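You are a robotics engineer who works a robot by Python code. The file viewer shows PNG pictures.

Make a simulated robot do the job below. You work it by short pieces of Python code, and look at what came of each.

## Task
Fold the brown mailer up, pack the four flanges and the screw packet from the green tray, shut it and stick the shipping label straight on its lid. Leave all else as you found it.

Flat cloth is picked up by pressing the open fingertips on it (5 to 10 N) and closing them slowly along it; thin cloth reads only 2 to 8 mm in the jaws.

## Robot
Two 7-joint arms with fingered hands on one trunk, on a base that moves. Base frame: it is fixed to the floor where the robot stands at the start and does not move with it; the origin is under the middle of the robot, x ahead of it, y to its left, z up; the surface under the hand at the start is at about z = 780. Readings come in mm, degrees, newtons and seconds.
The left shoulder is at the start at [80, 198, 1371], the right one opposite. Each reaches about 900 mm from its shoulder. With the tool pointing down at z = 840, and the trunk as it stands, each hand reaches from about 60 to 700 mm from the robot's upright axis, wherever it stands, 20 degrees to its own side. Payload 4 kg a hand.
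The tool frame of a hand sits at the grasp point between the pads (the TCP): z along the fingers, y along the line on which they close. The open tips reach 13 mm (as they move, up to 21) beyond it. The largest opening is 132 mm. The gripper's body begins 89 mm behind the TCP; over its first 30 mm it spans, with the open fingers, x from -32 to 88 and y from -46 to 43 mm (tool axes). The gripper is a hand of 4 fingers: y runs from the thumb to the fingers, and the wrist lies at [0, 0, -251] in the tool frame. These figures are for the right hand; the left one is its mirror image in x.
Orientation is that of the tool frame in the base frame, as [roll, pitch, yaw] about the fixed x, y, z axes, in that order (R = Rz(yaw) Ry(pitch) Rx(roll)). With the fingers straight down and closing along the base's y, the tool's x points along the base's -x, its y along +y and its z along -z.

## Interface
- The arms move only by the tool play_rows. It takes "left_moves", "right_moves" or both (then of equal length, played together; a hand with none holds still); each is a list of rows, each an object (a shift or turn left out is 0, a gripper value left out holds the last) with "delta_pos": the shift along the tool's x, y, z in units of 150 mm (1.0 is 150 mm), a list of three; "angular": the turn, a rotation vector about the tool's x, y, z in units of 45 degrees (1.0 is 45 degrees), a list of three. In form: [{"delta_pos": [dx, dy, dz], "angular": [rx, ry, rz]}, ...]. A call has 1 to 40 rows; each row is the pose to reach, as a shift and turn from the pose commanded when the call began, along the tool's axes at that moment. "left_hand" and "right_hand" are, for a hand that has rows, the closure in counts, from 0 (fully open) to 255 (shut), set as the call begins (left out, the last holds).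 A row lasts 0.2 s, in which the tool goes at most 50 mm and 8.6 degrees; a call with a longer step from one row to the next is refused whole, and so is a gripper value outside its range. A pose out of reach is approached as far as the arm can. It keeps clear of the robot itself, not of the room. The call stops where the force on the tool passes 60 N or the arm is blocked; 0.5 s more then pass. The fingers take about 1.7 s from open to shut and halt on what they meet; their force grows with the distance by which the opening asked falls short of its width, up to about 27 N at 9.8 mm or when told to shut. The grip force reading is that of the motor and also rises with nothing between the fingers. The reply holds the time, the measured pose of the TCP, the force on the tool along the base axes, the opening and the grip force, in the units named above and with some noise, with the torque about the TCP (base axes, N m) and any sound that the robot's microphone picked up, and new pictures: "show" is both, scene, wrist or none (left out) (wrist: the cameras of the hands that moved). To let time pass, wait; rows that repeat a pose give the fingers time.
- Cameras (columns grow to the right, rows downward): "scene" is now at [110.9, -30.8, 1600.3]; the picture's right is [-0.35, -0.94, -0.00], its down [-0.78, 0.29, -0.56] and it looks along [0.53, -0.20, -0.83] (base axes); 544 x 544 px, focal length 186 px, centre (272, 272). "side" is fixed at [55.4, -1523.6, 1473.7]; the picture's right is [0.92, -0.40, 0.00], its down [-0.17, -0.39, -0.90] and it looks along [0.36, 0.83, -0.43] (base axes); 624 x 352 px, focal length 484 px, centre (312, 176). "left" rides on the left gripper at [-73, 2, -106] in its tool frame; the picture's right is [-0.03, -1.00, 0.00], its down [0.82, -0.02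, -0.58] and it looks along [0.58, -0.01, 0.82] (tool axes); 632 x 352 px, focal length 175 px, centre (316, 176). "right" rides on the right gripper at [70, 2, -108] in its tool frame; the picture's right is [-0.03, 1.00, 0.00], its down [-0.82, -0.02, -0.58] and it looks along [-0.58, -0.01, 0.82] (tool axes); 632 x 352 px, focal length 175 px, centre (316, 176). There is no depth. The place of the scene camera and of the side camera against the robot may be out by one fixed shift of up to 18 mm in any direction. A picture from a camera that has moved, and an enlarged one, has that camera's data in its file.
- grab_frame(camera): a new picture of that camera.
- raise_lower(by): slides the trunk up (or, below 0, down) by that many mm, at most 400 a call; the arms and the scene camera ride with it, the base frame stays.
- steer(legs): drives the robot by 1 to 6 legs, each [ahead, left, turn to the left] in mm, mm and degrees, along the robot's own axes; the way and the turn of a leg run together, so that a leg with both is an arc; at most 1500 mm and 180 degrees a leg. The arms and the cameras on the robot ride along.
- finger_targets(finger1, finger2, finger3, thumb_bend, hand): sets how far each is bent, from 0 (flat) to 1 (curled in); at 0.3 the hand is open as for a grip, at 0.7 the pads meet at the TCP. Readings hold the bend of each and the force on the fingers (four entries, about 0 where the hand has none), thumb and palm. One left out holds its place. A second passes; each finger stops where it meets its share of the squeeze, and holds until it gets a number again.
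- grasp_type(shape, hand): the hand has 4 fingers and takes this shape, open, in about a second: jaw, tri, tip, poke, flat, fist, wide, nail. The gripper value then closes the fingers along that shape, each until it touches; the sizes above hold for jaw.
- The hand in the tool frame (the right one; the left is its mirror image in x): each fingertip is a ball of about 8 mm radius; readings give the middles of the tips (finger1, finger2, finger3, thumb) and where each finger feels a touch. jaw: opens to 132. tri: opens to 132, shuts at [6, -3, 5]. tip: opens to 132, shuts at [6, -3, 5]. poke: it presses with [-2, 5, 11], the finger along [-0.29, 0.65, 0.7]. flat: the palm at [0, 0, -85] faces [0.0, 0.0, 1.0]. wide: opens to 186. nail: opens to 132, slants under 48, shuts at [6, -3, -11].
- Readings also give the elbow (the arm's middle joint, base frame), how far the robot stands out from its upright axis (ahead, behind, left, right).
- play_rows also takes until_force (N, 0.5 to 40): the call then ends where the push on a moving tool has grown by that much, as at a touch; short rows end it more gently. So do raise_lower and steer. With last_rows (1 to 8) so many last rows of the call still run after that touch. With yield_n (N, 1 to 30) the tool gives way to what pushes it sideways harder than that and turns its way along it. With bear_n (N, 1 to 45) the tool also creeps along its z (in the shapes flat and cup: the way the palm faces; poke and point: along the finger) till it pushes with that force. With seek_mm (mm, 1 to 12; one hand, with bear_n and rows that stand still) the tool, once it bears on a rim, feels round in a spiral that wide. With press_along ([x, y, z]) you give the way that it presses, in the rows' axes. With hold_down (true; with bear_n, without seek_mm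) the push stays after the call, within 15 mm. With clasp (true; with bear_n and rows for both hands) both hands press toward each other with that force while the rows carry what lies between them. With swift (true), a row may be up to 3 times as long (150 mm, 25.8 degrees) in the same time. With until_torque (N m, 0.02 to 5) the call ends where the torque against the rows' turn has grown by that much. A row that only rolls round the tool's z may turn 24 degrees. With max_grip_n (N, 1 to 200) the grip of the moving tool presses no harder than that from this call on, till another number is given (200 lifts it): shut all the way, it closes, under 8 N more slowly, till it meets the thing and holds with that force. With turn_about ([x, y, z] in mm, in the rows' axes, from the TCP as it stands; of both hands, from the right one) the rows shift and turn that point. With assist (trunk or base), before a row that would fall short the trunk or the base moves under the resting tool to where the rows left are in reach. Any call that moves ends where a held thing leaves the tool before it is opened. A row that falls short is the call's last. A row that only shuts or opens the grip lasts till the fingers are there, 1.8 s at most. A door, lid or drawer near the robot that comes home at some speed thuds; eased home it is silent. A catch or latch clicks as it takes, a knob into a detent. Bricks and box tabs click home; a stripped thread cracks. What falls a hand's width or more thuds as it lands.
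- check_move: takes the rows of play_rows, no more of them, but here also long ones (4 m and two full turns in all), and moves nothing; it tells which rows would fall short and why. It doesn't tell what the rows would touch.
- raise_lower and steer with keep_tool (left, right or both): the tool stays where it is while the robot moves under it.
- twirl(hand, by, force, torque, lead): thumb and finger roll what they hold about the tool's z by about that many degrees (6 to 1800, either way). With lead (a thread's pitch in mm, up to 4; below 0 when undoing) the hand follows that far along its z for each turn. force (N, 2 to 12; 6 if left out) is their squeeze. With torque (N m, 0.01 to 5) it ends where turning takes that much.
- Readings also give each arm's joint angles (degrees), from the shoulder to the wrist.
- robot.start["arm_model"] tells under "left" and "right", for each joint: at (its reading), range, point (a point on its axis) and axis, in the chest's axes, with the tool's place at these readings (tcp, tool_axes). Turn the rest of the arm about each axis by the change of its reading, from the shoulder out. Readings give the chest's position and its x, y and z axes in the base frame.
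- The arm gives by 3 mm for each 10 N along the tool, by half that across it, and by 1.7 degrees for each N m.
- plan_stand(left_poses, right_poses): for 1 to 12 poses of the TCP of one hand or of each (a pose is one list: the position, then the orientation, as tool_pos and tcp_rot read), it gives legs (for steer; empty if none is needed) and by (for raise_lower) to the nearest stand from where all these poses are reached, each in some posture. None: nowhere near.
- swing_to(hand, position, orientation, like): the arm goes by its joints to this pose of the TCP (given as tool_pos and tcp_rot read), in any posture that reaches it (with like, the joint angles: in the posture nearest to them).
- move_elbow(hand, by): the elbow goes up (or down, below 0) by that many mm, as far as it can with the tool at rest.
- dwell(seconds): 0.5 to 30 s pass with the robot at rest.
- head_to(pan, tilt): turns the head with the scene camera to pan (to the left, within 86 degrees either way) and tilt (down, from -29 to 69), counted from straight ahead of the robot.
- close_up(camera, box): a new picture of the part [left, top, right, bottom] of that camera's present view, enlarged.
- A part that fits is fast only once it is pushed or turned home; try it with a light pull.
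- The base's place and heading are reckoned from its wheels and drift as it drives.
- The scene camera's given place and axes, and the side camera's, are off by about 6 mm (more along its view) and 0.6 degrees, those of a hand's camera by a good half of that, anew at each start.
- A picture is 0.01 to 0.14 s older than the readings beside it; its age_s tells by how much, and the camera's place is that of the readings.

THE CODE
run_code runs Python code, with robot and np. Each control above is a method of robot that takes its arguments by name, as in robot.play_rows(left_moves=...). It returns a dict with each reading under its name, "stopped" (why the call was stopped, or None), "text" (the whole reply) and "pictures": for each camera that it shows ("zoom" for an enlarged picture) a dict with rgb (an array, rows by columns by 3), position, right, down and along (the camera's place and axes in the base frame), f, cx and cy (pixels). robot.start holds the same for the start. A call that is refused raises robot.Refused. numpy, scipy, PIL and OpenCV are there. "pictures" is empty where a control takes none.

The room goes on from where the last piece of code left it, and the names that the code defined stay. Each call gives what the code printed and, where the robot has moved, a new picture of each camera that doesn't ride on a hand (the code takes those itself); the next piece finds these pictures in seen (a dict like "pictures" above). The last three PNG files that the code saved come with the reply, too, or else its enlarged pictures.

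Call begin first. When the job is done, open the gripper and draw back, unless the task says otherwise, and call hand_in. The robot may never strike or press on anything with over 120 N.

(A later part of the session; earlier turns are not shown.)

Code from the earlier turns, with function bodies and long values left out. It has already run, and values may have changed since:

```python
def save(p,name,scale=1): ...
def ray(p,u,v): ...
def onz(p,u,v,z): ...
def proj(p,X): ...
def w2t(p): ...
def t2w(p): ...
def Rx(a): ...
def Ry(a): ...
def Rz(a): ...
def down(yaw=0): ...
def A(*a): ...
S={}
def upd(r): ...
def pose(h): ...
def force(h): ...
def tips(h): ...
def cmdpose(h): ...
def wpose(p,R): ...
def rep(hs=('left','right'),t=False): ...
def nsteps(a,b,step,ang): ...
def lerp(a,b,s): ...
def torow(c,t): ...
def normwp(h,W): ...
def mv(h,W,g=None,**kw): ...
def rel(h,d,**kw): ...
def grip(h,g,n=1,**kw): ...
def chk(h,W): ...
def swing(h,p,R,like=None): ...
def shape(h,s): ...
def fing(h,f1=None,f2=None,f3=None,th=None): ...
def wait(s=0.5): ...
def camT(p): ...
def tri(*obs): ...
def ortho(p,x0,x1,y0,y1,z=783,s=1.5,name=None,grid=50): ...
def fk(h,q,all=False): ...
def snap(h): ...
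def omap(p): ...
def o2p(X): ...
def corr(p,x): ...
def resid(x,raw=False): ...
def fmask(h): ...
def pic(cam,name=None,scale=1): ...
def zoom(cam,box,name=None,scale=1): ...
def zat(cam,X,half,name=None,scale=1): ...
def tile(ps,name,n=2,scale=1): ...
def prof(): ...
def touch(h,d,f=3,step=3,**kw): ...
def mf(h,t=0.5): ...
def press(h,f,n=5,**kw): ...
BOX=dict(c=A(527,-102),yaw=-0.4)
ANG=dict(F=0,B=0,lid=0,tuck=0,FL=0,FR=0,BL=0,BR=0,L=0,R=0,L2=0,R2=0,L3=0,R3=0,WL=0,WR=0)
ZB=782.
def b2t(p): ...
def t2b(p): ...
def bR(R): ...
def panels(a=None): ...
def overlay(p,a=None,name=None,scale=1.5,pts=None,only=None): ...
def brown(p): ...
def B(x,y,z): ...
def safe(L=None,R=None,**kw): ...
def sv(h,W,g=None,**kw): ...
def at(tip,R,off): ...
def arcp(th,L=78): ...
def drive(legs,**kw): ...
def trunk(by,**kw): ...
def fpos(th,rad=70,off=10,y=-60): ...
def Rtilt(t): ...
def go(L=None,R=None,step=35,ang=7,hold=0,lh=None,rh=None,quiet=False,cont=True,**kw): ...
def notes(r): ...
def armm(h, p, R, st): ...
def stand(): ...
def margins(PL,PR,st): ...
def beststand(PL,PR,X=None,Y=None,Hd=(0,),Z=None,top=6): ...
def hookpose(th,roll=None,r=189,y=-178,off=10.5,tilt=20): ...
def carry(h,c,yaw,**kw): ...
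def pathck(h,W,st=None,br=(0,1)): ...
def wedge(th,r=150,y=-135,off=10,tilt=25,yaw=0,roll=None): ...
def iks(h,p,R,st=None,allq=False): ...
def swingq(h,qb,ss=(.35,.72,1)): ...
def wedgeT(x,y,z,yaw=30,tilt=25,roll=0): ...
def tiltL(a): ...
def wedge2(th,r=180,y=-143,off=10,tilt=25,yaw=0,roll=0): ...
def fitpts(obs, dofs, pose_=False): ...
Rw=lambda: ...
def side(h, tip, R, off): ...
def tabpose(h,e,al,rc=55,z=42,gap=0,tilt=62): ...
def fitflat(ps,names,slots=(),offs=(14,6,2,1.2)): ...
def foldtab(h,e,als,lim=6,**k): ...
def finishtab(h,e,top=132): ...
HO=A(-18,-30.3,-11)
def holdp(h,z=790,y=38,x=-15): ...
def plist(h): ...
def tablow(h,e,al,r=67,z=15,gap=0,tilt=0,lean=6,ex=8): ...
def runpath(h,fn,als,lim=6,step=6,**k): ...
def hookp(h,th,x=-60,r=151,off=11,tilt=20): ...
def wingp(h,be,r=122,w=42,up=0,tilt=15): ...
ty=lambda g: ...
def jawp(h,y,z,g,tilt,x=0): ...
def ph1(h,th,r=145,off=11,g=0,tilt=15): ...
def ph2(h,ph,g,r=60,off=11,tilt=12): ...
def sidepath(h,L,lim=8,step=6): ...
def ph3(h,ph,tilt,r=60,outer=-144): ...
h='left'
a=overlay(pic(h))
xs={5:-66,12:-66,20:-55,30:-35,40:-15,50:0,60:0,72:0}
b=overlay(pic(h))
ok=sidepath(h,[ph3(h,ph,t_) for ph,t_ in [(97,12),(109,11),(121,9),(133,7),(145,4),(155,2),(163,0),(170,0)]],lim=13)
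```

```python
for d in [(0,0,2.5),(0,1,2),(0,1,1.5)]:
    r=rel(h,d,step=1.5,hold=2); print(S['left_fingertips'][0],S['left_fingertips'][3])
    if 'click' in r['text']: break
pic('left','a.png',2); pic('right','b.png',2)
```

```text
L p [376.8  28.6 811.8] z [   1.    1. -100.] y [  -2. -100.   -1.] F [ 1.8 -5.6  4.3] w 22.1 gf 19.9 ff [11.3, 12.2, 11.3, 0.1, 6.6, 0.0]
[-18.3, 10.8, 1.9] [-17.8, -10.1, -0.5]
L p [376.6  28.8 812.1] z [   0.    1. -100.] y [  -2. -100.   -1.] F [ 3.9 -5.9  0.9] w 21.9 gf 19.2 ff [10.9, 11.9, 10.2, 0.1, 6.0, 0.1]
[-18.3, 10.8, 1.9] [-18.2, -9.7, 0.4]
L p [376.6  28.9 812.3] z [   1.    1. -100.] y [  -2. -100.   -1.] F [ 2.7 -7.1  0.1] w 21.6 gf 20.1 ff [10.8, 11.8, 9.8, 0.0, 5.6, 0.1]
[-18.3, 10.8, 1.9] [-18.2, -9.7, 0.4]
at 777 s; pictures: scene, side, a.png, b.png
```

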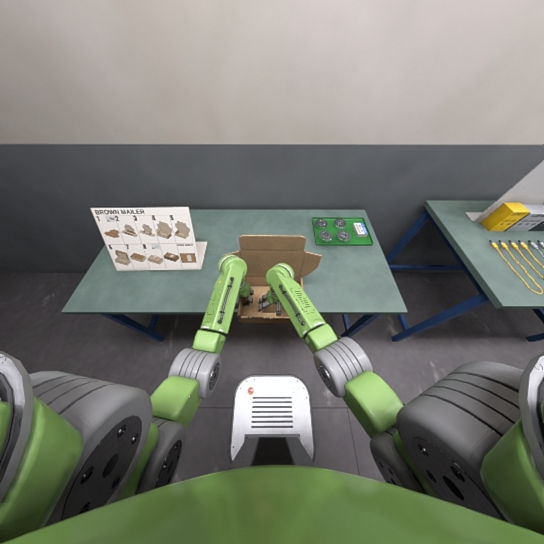

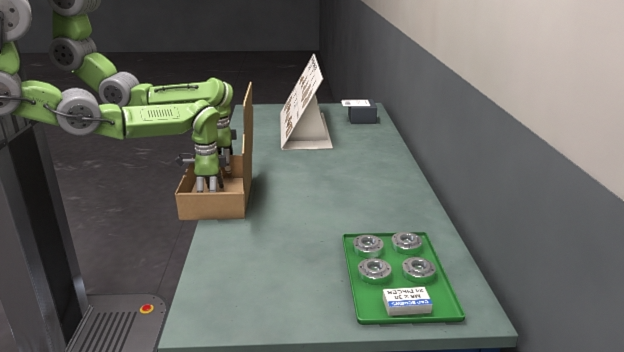

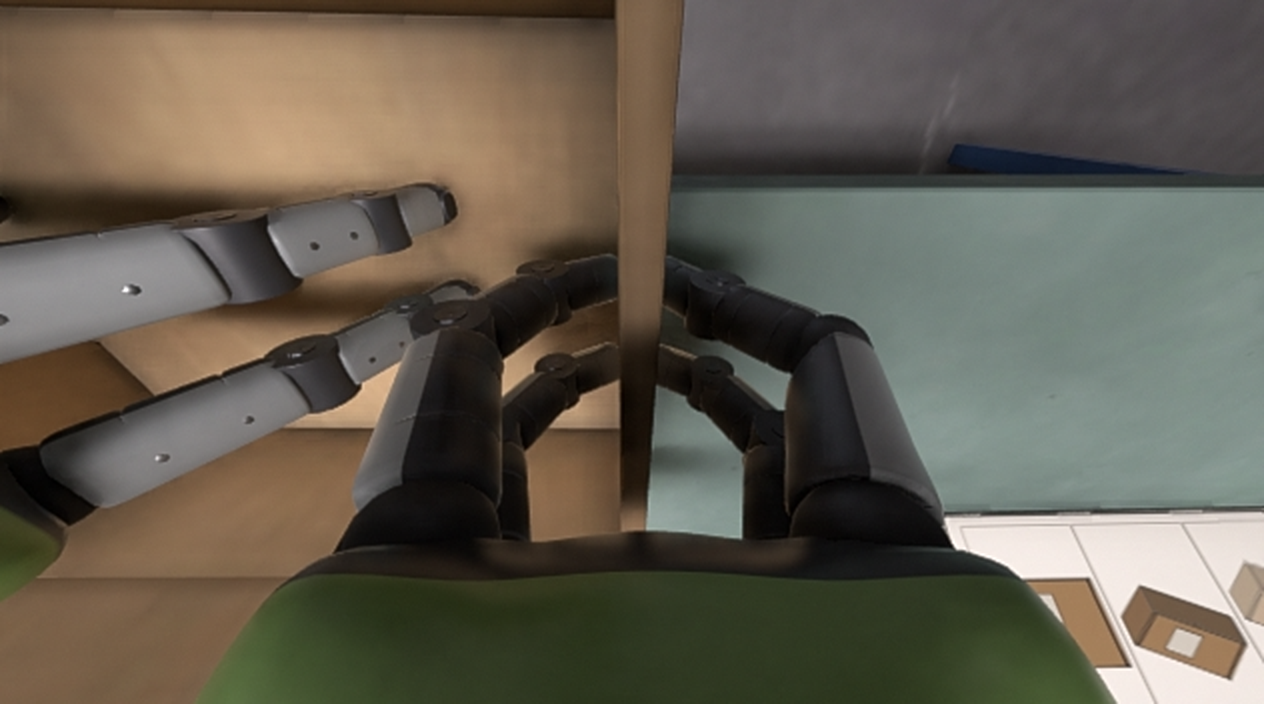

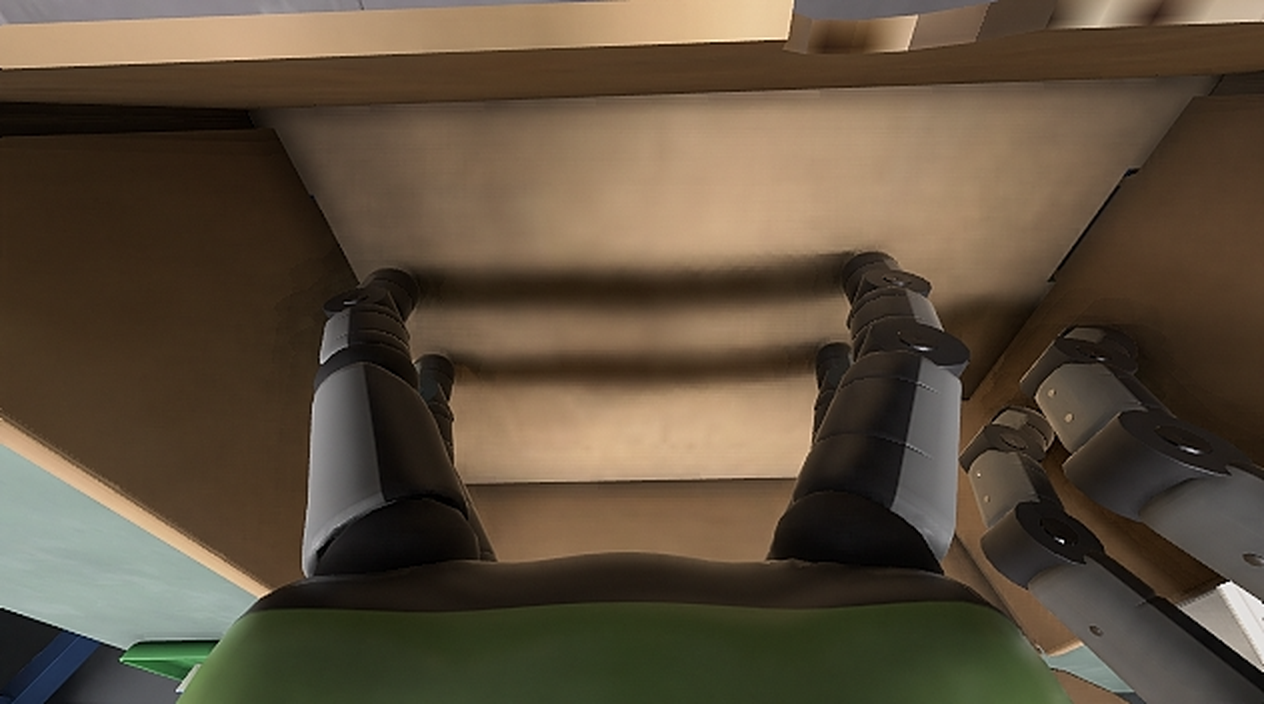

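```python
import inspect
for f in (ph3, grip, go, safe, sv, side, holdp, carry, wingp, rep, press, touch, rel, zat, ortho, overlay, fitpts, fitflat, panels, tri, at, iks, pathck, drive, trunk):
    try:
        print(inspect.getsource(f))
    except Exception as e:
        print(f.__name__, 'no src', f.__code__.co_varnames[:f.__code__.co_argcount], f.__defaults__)
print(BOX, ANG)
print(pose('left'), pose('right'))
```

```text
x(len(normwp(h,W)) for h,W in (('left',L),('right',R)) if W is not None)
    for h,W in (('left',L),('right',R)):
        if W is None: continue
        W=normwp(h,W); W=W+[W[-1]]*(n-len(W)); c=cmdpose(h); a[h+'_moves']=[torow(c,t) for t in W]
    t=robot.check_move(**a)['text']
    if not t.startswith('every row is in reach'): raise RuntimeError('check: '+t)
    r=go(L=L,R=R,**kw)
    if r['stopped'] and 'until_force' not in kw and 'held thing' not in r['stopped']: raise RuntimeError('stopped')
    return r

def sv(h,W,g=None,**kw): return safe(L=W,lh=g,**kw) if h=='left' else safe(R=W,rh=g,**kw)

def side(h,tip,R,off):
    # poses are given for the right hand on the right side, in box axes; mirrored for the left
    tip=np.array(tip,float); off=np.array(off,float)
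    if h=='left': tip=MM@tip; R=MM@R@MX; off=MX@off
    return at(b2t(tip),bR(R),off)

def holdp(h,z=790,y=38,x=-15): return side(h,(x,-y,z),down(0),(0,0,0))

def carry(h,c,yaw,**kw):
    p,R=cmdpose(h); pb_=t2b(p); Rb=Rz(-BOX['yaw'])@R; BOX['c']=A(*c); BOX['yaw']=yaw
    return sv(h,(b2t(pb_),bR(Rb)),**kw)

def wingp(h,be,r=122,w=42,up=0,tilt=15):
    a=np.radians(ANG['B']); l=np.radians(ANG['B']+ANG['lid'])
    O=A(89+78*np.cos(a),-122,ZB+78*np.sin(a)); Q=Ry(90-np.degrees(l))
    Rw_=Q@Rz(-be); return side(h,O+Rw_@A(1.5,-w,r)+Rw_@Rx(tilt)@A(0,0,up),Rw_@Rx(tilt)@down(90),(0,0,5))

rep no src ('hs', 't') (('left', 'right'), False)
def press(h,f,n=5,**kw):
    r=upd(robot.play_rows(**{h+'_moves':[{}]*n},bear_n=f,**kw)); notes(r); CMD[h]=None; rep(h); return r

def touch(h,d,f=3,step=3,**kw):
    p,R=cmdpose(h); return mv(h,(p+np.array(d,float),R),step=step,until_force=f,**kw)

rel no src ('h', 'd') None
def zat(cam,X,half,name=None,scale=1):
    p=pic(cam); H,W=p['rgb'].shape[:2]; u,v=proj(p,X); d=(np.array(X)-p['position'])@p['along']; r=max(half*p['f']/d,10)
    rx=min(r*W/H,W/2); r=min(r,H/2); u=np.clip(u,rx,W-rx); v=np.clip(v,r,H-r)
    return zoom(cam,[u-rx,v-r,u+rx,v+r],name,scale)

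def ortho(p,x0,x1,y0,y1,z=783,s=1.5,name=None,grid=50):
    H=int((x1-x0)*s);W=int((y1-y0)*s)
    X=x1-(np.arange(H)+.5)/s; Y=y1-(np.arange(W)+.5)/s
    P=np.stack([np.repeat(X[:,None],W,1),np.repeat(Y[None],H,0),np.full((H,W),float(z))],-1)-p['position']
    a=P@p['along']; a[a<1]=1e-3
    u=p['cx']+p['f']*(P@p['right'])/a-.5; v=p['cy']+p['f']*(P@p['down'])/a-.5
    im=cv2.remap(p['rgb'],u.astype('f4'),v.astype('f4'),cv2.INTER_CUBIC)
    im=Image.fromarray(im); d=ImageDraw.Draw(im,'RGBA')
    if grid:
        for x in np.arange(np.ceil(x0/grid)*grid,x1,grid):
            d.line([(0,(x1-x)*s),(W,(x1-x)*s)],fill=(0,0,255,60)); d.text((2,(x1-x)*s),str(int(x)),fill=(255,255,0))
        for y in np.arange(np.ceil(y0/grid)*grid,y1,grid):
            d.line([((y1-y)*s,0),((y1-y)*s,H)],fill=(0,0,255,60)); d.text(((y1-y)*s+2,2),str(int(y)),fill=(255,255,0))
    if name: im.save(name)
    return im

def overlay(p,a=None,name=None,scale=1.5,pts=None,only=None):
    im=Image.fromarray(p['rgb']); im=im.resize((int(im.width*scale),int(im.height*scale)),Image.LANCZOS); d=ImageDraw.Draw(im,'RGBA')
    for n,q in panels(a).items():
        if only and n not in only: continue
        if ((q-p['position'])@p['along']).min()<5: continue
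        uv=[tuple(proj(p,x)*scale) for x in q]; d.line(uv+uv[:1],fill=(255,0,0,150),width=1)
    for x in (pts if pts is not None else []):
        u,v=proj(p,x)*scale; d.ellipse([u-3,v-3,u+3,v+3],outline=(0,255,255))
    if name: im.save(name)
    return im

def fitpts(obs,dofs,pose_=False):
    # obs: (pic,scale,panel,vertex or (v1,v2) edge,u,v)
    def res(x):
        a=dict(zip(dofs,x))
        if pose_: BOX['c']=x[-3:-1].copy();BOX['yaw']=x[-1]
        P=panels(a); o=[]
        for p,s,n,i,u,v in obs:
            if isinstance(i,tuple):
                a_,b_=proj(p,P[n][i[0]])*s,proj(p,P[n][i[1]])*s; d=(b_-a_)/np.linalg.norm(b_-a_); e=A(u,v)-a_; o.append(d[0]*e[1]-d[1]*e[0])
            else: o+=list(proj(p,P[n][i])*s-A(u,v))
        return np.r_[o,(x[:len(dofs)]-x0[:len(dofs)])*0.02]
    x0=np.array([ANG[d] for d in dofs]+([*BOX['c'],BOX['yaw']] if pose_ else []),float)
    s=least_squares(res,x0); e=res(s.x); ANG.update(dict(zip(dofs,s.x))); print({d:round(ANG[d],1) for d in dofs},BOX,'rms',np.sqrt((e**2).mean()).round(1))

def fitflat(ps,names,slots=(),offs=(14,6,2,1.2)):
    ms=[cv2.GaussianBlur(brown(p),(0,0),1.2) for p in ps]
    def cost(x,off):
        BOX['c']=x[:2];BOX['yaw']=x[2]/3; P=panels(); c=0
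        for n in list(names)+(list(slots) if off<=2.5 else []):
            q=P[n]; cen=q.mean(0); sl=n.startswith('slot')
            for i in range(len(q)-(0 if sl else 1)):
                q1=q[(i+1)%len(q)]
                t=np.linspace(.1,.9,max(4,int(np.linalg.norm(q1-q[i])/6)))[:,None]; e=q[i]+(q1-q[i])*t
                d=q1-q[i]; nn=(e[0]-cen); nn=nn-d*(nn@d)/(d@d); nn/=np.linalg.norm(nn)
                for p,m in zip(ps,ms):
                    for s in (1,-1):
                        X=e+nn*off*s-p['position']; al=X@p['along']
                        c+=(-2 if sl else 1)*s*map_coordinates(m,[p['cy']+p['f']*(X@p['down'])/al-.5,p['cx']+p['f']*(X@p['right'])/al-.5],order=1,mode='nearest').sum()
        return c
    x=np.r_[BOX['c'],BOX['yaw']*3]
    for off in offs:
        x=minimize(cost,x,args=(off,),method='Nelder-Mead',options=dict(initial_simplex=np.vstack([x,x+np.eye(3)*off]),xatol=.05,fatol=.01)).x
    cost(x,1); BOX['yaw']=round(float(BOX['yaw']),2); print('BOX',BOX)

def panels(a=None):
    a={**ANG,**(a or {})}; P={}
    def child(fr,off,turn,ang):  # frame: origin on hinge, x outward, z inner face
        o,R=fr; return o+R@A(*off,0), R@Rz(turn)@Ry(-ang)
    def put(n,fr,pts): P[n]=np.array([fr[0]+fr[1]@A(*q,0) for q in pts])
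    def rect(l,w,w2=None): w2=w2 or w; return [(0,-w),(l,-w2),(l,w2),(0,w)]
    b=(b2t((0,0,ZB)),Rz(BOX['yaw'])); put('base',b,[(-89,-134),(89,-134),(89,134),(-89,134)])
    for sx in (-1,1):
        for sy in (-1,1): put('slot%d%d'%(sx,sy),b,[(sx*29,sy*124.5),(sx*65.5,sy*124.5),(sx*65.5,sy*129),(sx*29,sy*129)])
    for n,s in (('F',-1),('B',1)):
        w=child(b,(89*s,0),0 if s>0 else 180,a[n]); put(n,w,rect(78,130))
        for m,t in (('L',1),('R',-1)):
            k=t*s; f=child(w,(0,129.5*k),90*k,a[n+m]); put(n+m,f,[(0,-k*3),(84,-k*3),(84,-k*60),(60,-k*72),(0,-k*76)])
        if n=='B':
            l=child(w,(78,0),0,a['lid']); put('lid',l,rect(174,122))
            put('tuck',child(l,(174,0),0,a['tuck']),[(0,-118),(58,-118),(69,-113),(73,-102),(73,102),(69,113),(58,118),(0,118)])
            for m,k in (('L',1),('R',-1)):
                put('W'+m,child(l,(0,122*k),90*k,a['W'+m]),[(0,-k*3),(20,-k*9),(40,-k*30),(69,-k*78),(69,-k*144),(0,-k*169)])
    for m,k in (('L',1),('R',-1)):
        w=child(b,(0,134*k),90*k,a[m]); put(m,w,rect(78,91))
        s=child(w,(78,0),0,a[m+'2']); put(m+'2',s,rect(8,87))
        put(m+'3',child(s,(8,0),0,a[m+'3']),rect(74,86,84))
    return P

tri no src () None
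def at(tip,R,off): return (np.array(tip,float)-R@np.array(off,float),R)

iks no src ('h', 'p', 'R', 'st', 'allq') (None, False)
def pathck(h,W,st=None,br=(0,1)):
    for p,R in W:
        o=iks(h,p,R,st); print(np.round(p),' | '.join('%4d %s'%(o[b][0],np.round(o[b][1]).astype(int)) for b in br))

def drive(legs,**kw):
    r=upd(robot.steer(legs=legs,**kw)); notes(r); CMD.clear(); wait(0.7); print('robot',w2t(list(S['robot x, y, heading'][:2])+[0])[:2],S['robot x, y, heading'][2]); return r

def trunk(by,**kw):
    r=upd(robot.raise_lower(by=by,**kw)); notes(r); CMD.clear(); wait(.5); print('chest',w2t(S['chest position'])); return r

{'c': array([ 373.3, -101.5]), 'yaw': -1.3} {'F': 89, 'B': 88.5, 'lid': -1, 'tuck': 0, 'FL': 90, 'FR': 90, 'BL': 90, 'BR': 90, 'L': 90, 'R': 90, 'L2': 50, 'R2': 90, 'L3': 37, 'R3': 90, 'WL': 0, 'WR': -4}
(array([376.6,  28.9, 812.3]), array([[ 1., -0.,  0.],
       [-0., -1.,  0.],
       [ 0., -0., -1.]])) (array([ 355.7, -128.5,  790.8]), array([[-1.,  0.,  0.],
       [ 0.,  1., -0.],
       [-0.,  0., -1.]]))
at 777 s; pictures: none, as the robot has not moved
```

```python
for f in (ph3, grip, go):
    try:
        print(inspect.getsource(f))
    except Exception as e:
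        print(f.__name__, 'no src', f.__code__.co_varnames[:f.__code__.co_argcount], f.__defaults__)
print(ph3('left',181,0))
print(cmdpose('left'))
p=pic('left','l.png',1.5)
p=zat('scene',A(373,-100,820),220,'s.png',1.3)
```

```text
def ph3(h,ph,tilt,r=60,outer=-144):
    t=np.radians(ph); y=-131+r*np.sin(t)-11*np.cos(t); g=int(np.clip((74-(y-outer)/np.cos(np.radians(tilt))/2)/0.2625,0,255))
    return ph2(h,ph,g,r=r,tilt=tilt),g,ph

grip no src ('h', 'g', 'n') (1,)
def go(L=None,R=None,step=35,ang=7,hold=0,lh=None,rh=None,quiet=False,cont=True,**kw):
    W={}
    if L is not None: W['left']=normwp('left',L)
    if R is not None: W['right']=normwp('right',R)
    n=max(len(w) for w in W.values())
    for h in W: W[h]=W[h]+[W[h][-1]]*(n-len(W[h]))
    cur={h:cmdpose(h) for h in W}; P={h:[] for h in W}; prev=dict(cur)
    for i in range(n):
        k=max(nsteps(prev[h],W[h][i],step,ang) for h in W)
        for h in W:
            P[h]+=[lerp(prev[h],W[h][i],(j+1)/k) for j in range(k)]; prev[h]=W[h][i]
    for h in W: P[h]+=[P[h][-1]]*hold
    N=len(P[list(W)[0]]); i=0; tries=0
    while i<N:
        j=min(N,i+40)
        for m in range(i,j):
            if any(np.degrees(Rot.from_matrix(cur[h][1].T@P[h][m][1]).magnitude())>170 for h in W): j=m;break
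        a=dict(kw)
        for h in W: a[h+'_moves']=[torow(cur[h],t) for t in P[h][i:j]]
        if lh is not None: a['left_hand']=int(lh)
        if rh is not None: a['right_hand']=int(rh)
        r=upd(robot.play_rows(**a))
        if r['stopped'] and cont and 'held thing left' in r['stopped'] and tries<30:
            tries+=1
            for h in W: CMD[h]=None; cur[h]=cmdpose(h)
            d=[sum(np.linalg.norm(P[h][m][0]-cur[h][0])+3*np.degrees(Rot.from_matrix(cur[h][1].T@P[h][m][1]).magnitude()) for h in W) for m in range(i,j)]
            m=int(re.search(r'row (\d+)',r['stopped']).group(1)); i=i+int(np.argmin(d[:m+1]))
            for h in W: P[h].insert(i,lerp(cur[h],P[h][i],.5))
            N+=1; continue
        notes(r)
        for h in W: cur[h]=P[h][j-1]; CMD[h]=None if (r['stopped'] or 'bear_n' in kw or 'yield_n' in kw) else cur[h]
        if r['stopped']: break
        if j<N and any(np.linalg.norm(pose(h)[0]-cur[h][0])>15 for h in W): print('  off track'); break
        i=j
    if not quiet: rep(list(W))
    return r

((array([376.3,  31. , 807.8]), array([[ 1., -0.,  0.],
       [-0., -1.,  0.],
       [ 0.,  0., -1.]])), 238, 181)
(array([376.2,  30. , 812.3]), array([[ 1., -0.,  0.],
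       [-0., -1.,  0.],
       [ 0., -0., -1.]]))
at 777 s; pictures: l.png, s.png
```

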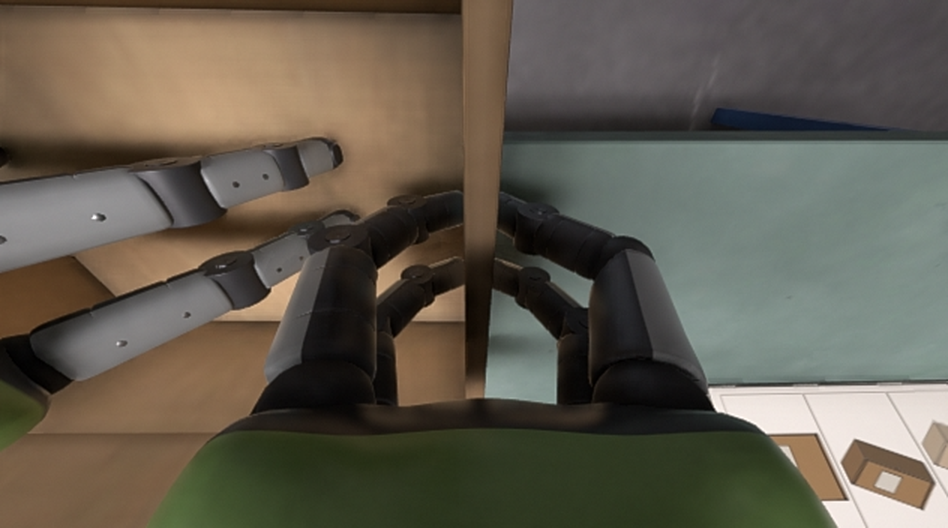

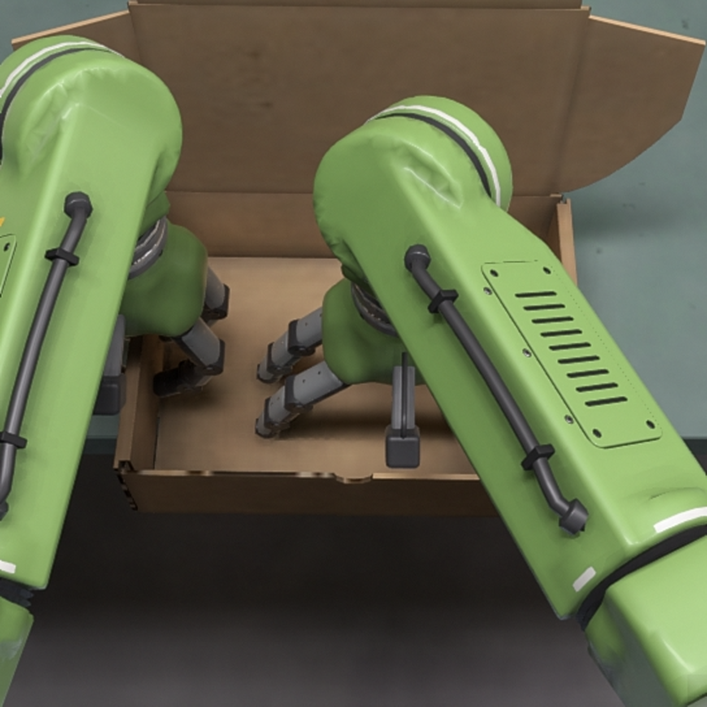

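```python
h='left'
r=grip(h,255,4,max_grip_n=200)
print(r['text'][:1500])
p,R=cmdpose(h)
r=sv(h,(p+A(0,1.5,-2),R),step=2,hold=3)
print(r['text'][:1500])
```

```text
L p [376.4  29.2 811.3] z [   0.    1. -100.] y [  -2. -100.   -1.] F [ 2.3 -6.8  0.2] w 21.3 gf 27.1 ff [17.1, 17.2, 15.9, 0.1, 11.8, 0.0]
time: 778.0
left_tool_pos: [363.0, -103.8, 811.3]
left_tcp_rot: [-179.7, 0.0, -21.7]
left_ft_force: [-0.2, -7.2, 0.2]
left_mean force: [0.09, -7.33, 0.1]
left_wrist_torque: [-0.03, -0.01, 0.11]
left_grip_width: 21.3
left_finger_force: 27.1
left_shape: jaw
left_bend: [0.7, 0.7, 0.71, 0.65]
left_finger forces: [17.1, 17.2, 15.9, 0.1, 11.8, 0.0]
left_fingertips: [[-18.3, 10.8, 1.9], [18.6, 9.1, 0.2], [17.9, -8.5, 0.5], [-18.2, -8.7, -0.2]]
left_touch: [[-18.4, 5.9, 1.0], [17.6, 5.4, 0.6], [18.1, -4.2, 0.4], [-17.4, -4.3, 1.0]]
left_joint angles: [-9.7, -13.8, 49.7, 60.9, 40.2, -119.3, -41.2]
left_elbow: [96.0, 50.6, 1061.8]
right_tool_pos: [288.8, -244.1, 790.8]
right_tcp_rot: [179.9, 0.5, 159.1]
right_ft_force: [-0.5, 1.5, 23.0]
right_mean force: [-2.13, 1.31, 22.76]
right_still pressing with: 22
right_wrist_torque: [0.08, 0.07, 0.05]
right_grip_width: 148.4
right_finger_force: 11.7
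right_shape: fingers
right_bend: [0.23, 0.22, 0.23, 0.16]
right_finger forces: [7.4, 4.5, 5.5, 0.0, 5.7, 0.1]
right_fingertips: [[17.9, 82.5, 2.5], [-18.0, 82.9, 2.6], [-18.0, -81.8, 2.3], [18.7, -82.2, 2.1]]
right_touch: [[17.6, 81.3, 6.6], [-18.1, 83.2, 8.1], [-17.6, -82.4, 7.7], [19.2, -81.8, 6.3]]
right_joint angles: [-25.1, -16.9, 68.5, 33.3, 31.5, -101.9, -32.6]
right_elbow: [-13.4, -266.4, 1105.3]
left joints allow a turn about the tool's z of: [130.0, -220.0]
trunk travel left (down, up): [-751.0, 89.0]
robot x, y, heading: [-123.3, -67.0, -20.3]
stands out: [530.0, 275.0, 275.0, 294.0]
ches
L p [375.6  28.7 811.9] z [   0.    0. -100.] y [  -2. -100.   -0.] F [ 0.6 -9.4  1.3] w 20.8 gf 27.2 ff [18.3, 18.3, 15.9, 0.1, 11.2, 0.0]
time: 779.1
left_tool_pos: [362.1, -104.0, 811.9]
left_tcp_rot: [-179.9, -0.2, -21.8]
left_ft_force: [-2.7, -9.0, 1.3]
left_mean force: [-1.74, -9.21, 0.56]
left_wrist_torque: [-0.01, 0.02, 0.07]
left_grip_width: 20.8
left_finger_force: 27.2
left_shape: jaw
left_bend: [0.7, 0.7, 0.71, 0.65]
left_finger forces: [18.3, 18.3, 15.9, 0.1, 11.2, 0.0]
left_fingertips: [[-18.3, 10.8, 1.9], [18.6, 9.1, 0.2], [17.9, -8.5, 0.5], [-18.2, -8.7, -0.2]]
left_touch: [[-17.6, 6.3, 0.8], [17.0, 5.5, 1.2], [17.7, -3.6, 1.3], [-18.1, -3.3, 0.1]]
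left_joint angles: [-9.5, -13.8, 49.6, 61.0, 40.2, -119.1, -41.5]
left_elbow: [96.0, 50.6, 1061.8]
right_tool_pos: [288.8, -244.0, 790.8]
right_tcp_rot: [179.9, 0.5, 159.1]
right_ft_force: [-0.5, 2.3, 22.9]
right_mean force: [-0.75, 2.69, 22.5]
right_still pressing with: 22
right_wrist_torque: [0.03, 0.03, 0.07]
right_grip_width: 148.4
right_finger_force: 11.4
right_shape: fingers
right_bend: [0.23, 0.22, 0.23, 0.16]
right_finger forces: [7.0, 4.0, 5.3, 0.0, 5.9, 0.0]
right_fingertips: [[17.9, 82.5, 2.5], [-18.0, 82.9, 2.6], [-18.6, -80.9, 2.2], [18.5, -82.1, 1.6]]
right_touch: [[18.3, 82.0, 6.5], [-18.5, 83.0, 7.8], [-18.1, -80.4, 8.1], [18.9, -82.4, 7.0]]
right_joint angles: [-25.2, -16.7, 68.4, 33.3, 31.4, -101.9, -32.6]
right_elbow: [-14.5, -267.8, 1106.1]
left joints allow a turn about the tool's z of: [130.0, -220.0]
trunk travel left (down, up): [-751.0, 89.0]
robot x, y, heading: [-123.3, -67.1, -20.3]
stands out: [530.0, 275.0, 275.0, 294.0]
che
at 779 s; pictures: scene, side
```

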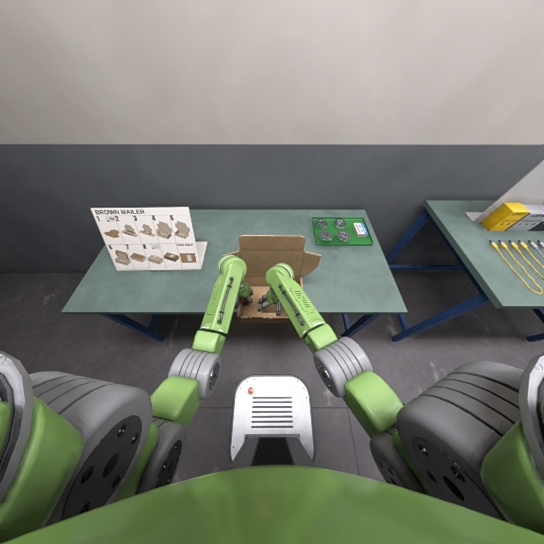

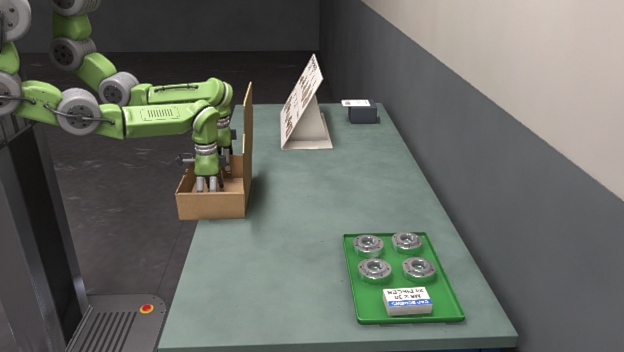

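```python
print(cmdpose(h)[0])
W,g,ph=ph3('left',181,0)
r=sv(h,(W[0]+A(0,1,0),W[1]),step=2,hold=4)
print([l for l in r['text'].split('\n') if 'heard' in l or 'sound' in l])
p=zat('scene',A(373,20,800),100,'s.png',1.3)
```

```text
[375.7  30.1 811.9]
L p [376.9  31.3 810.8] z [   1.    0. -100.] y [  -2. -100.   -0.] F [ -1.3 -11.4   8.5] w 21.3 gf 27.1 ff [20.5, 19.9, 16.6, 0.0, 12.3, 0.0]
[]
at 781 s; pictures: scene, side, s.png
```

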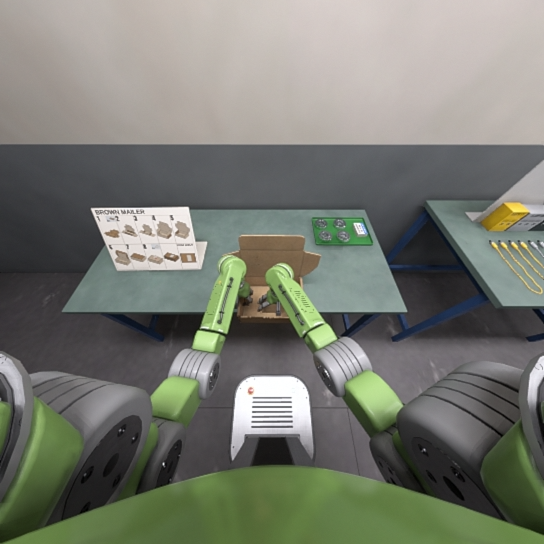

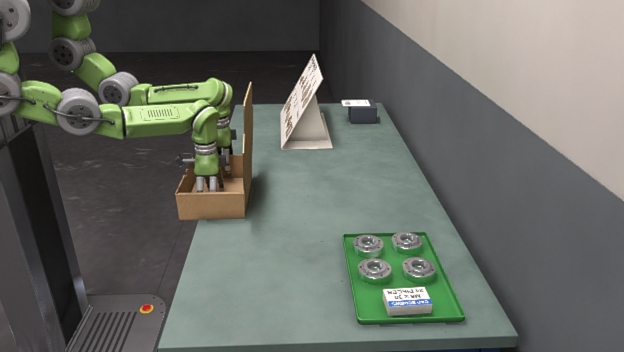

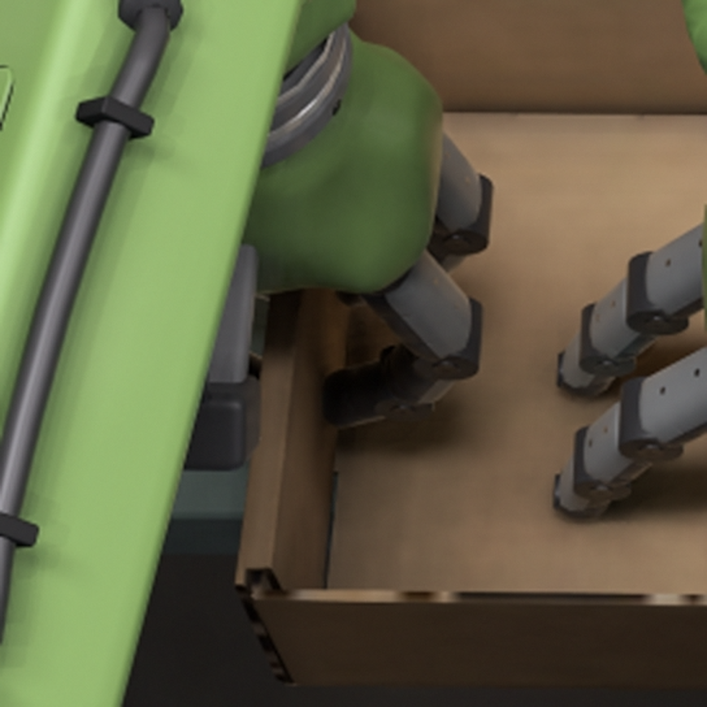

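```python
p=zat('scene',B(-50,125,800),55,'s1.png',1.3)
p=zat('scene',B(-50,-125,800),55,'s2.png',1.3)
p=zoom('left',[200,0,432,130],'l.png',1.5)
```

```text
at 781 s; pictures: s1.png, s2.png, l.png
```

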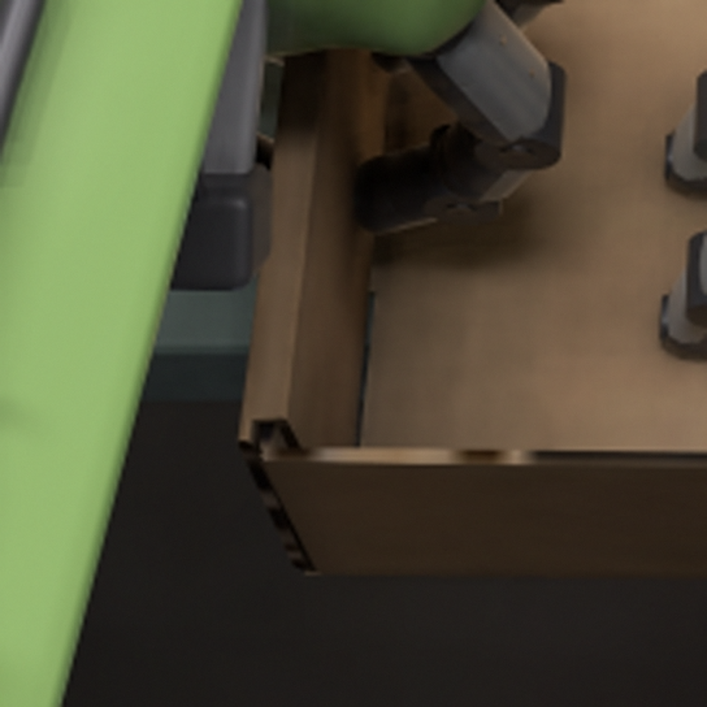

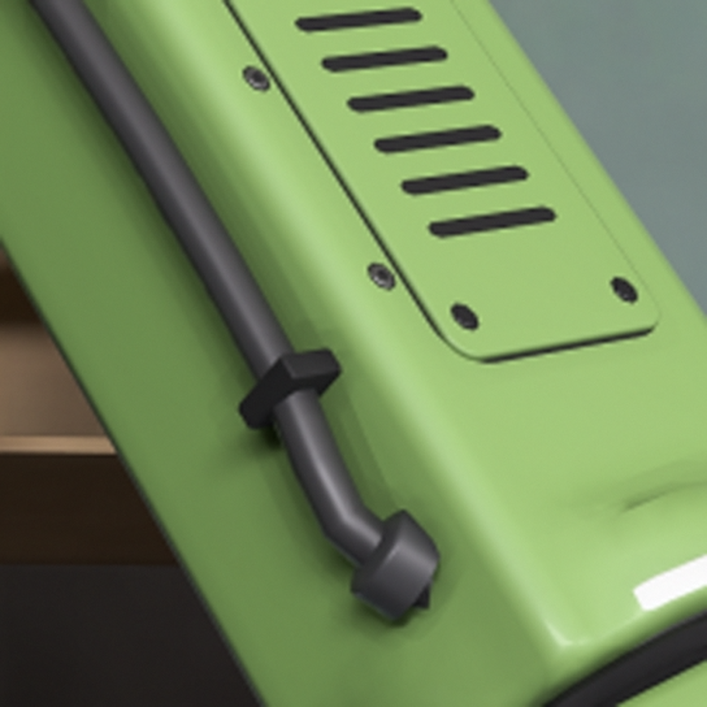

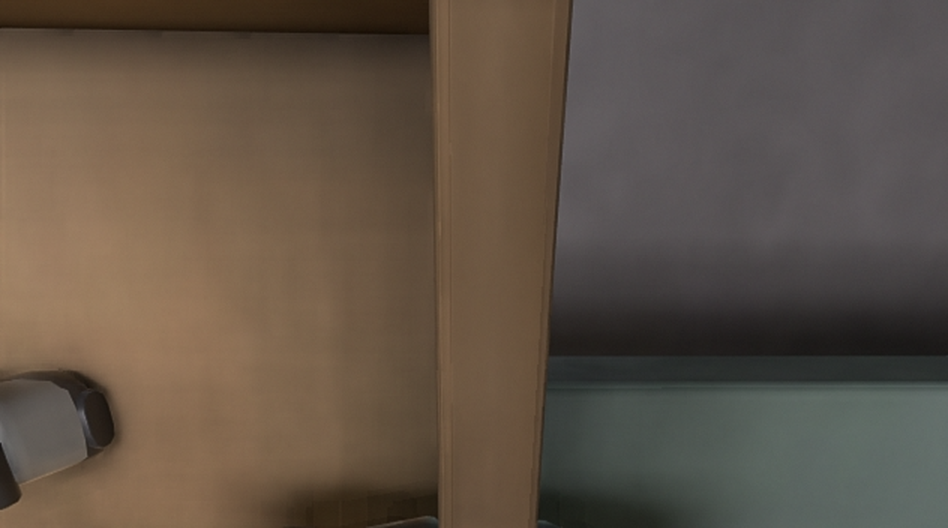

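```python
def heard(r): 
    l=[l for l in r['text'].split('\n') if 'heard' in l or 'click' in l]
    if l: print('   >>>',l)
    return l
p0,R=cmdpose(h)
for d in (A(0,-2,2),A(0,-5,4),A(0,-6,2),A(0,-6,0)):
    r=sv(h,(p0+d,R),step=2,hold=2); heard(r)
    print(S['left_touch'])
p=zat('scene',B(-50,125,800),55,'s1.png',1.3)
```

```text
L p [377.   31.2 810.9] z [   0.    1. -100.] y [  -2. -100.   -1.] F [ -2.8 -10.1   6. ] w 20.8 gf 26.5 ff [19.5, 19.6, 17.3, 0.0, 11.5, 0.0]
[[-18.4, 6.4, 1.4], [18.3, 5.3, 0.6], [17.9, -3.8, 0.3], [-18.7, -4.4, -0.1]]
L p [375.9  29.3 811.7] z [  -1.    1. -100.] y [  -2. -100.   -1.] F [ 3.1  1.2 -0.1] w 20.7 gf 26.5 ff [15.1, 16.4, 18.9, 0.0, 14.0, 0.0]
[[-17.0, 5.2, 0.9], [18.1, 5.4, 1.5], [17.6, -5.2, 1.4], [-17.9, -5.0, 0.7]]
L p [375.2  28.  811.5] z [   0.    1. -100.] y [  -2. -100.   -1.] F [2.9 5.1 4.9] w 21.1 gf 26.5 ff [14.9, 15.4, 20.1, 0.1, 16.3, 0.1]
[[-18.6, 4.5, 1.3], [18.0, 4.4, 0.2], [18.4, -6.1, 1.7], [-18.1, -4.7, 1.3]]
L p [375.5  27.7 811.2] z [   0.    0. -100.] y [  -2. -100.   -0.] F [-2.5  8.5  9.1] w 21.1 gf 27.1 ff [15.4, 15.5, 21.7, 0.0, 17.4, 0.1]
[[-17.5, 4.7, 0.5], [17.8, 3.6, -0.3], [18.4, -5.8, 0.9], [-18.6, -6.1, 1.2]]
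at 785 s; pictures: scene, side, s1.png
```

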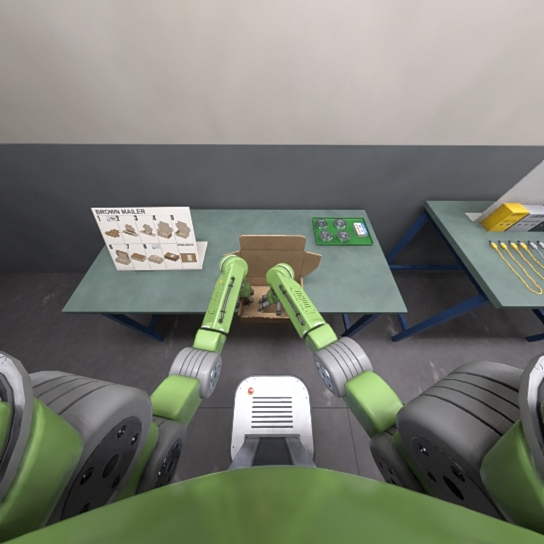

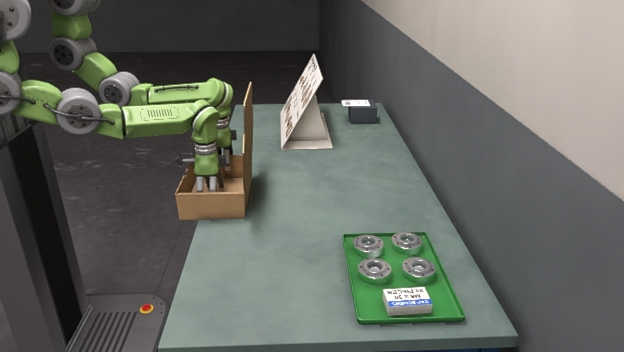

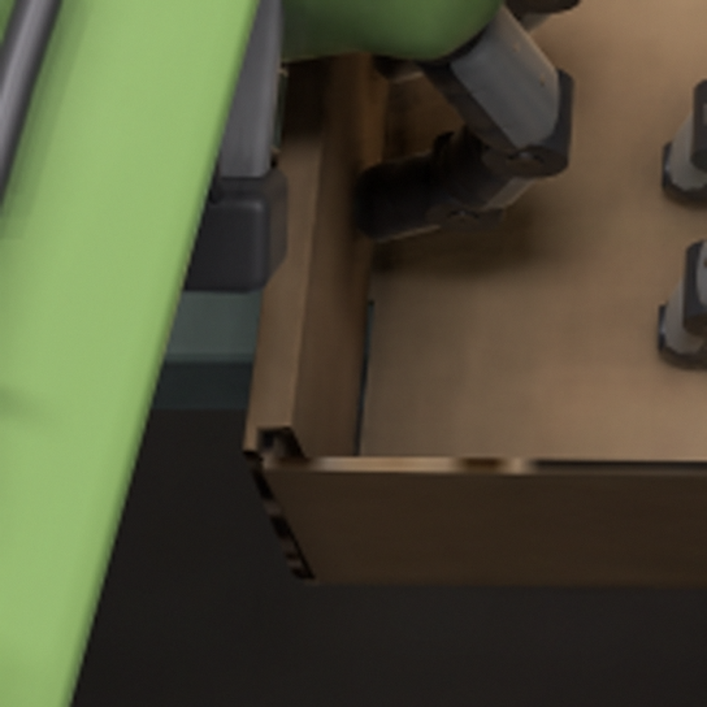

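```python
r=sv(h,(p0+A(0,-4,4),R),step=2,hold=2); heard(r)
r=grip(h,205,5); heard(r)
print(S['left_touch'],S['left_fingertips'])
p=zat('scene',B(-50,125,800),55,'s1.png',1.3)
p=pic('left','l.png',1.5)
```

```text
L p [375.5  28.  811.6] z [  -0.   -0. -100.] y [  -2. -100.    0.] F [-2.2  3.2  2.7] w 21.1 gf 27.5 ff [15.5, 15.9, 19.8, 0.0, 15.6, 0.1]
  >> heard: click, click
L p [375.2  28.6 811.7] z [   0.    0. -100.] y [  -2. -100.   -0.] F [ 0.8 -0.1  0.6] w 26.5 gf 0.1 ff [0.4, 0.6, 0.5, 0.0, 0.1, 0.1]
   >>> ['heard: click, click']
[None, [17.7, 3.7, 1.1], [18.2, -4.8, 1.5], None] [[-18.4, 11.4, 1.2], [17.6, 10.6, 1.5], [18.1, -12.6, 0.5], [-18.3, -12.8, 0.6]]
at 789 s; pictures: scene, side, s1.png, l.png
```

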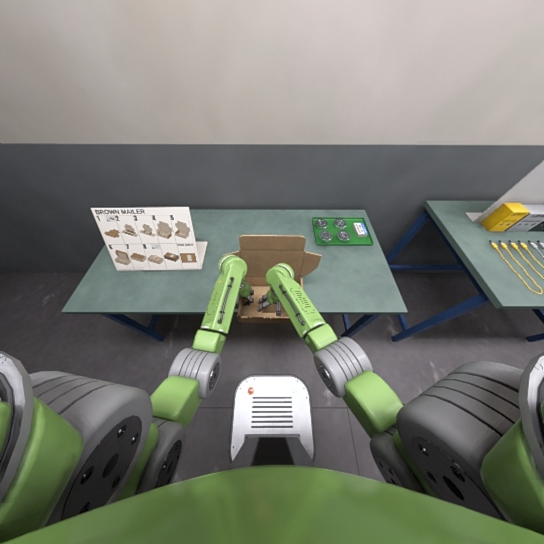

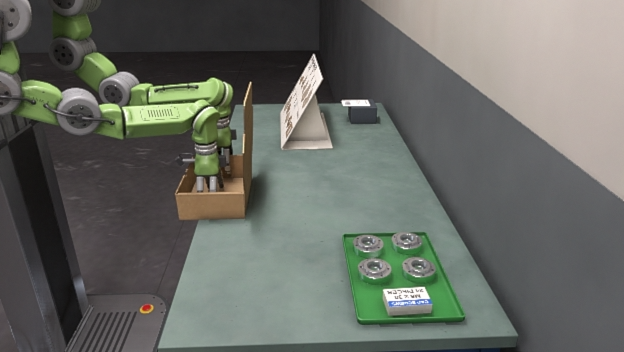

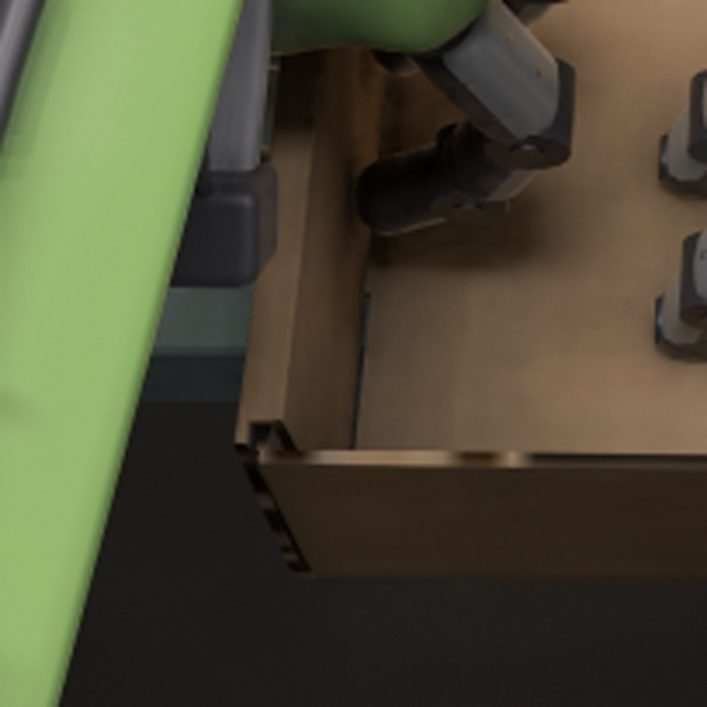

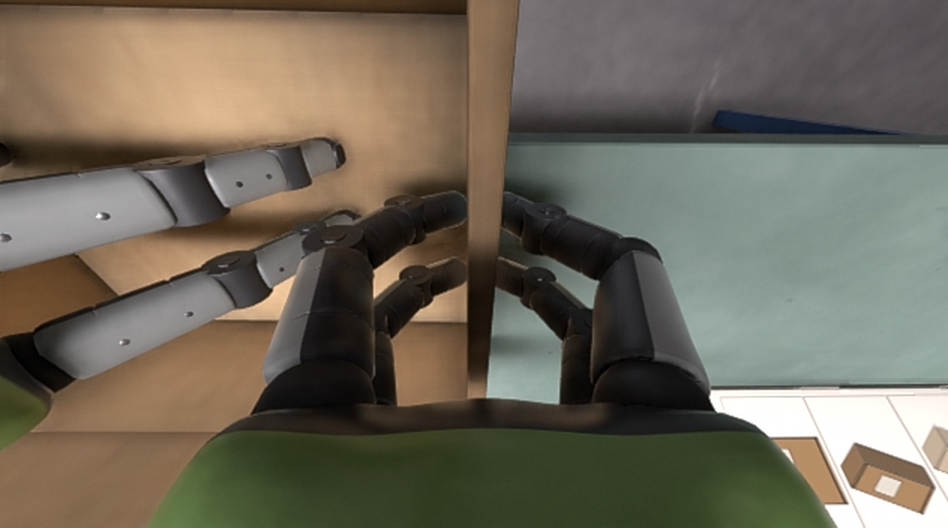

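```python
r=grip(h,170,3,max_grip_n=200); heard(r)
p,R=cmdpose(h)
r=sv(h,(A(p[0],p[1],890),R),step=15); heard(r)
p=zat('scene',A(373,-100,820),220,'s.png',1.3)
p=pic('left','l.png',1.5)
```

```text
L p [375.2  28.6 811.9] z [   0.    0. -100.] y [  -2. -100.   -0.] F [-0.  -0.9  0. ] w 44.0 gf 0.0 ff [0.0, 0.1, 0.0, 0.0, 0.0, 0.0]
L p [375.9  27.  888.4] z [   0.   -1. -100.] y [  -3. -100.    1.] F [ 0.3 -0.3  0. ] w 44.0 gf 0.0 ff [0.0, 0.0, 0.0, 0.0, 0.0, 0.0]
at 791 s; pictures: scene, side, s.png, l.png
```

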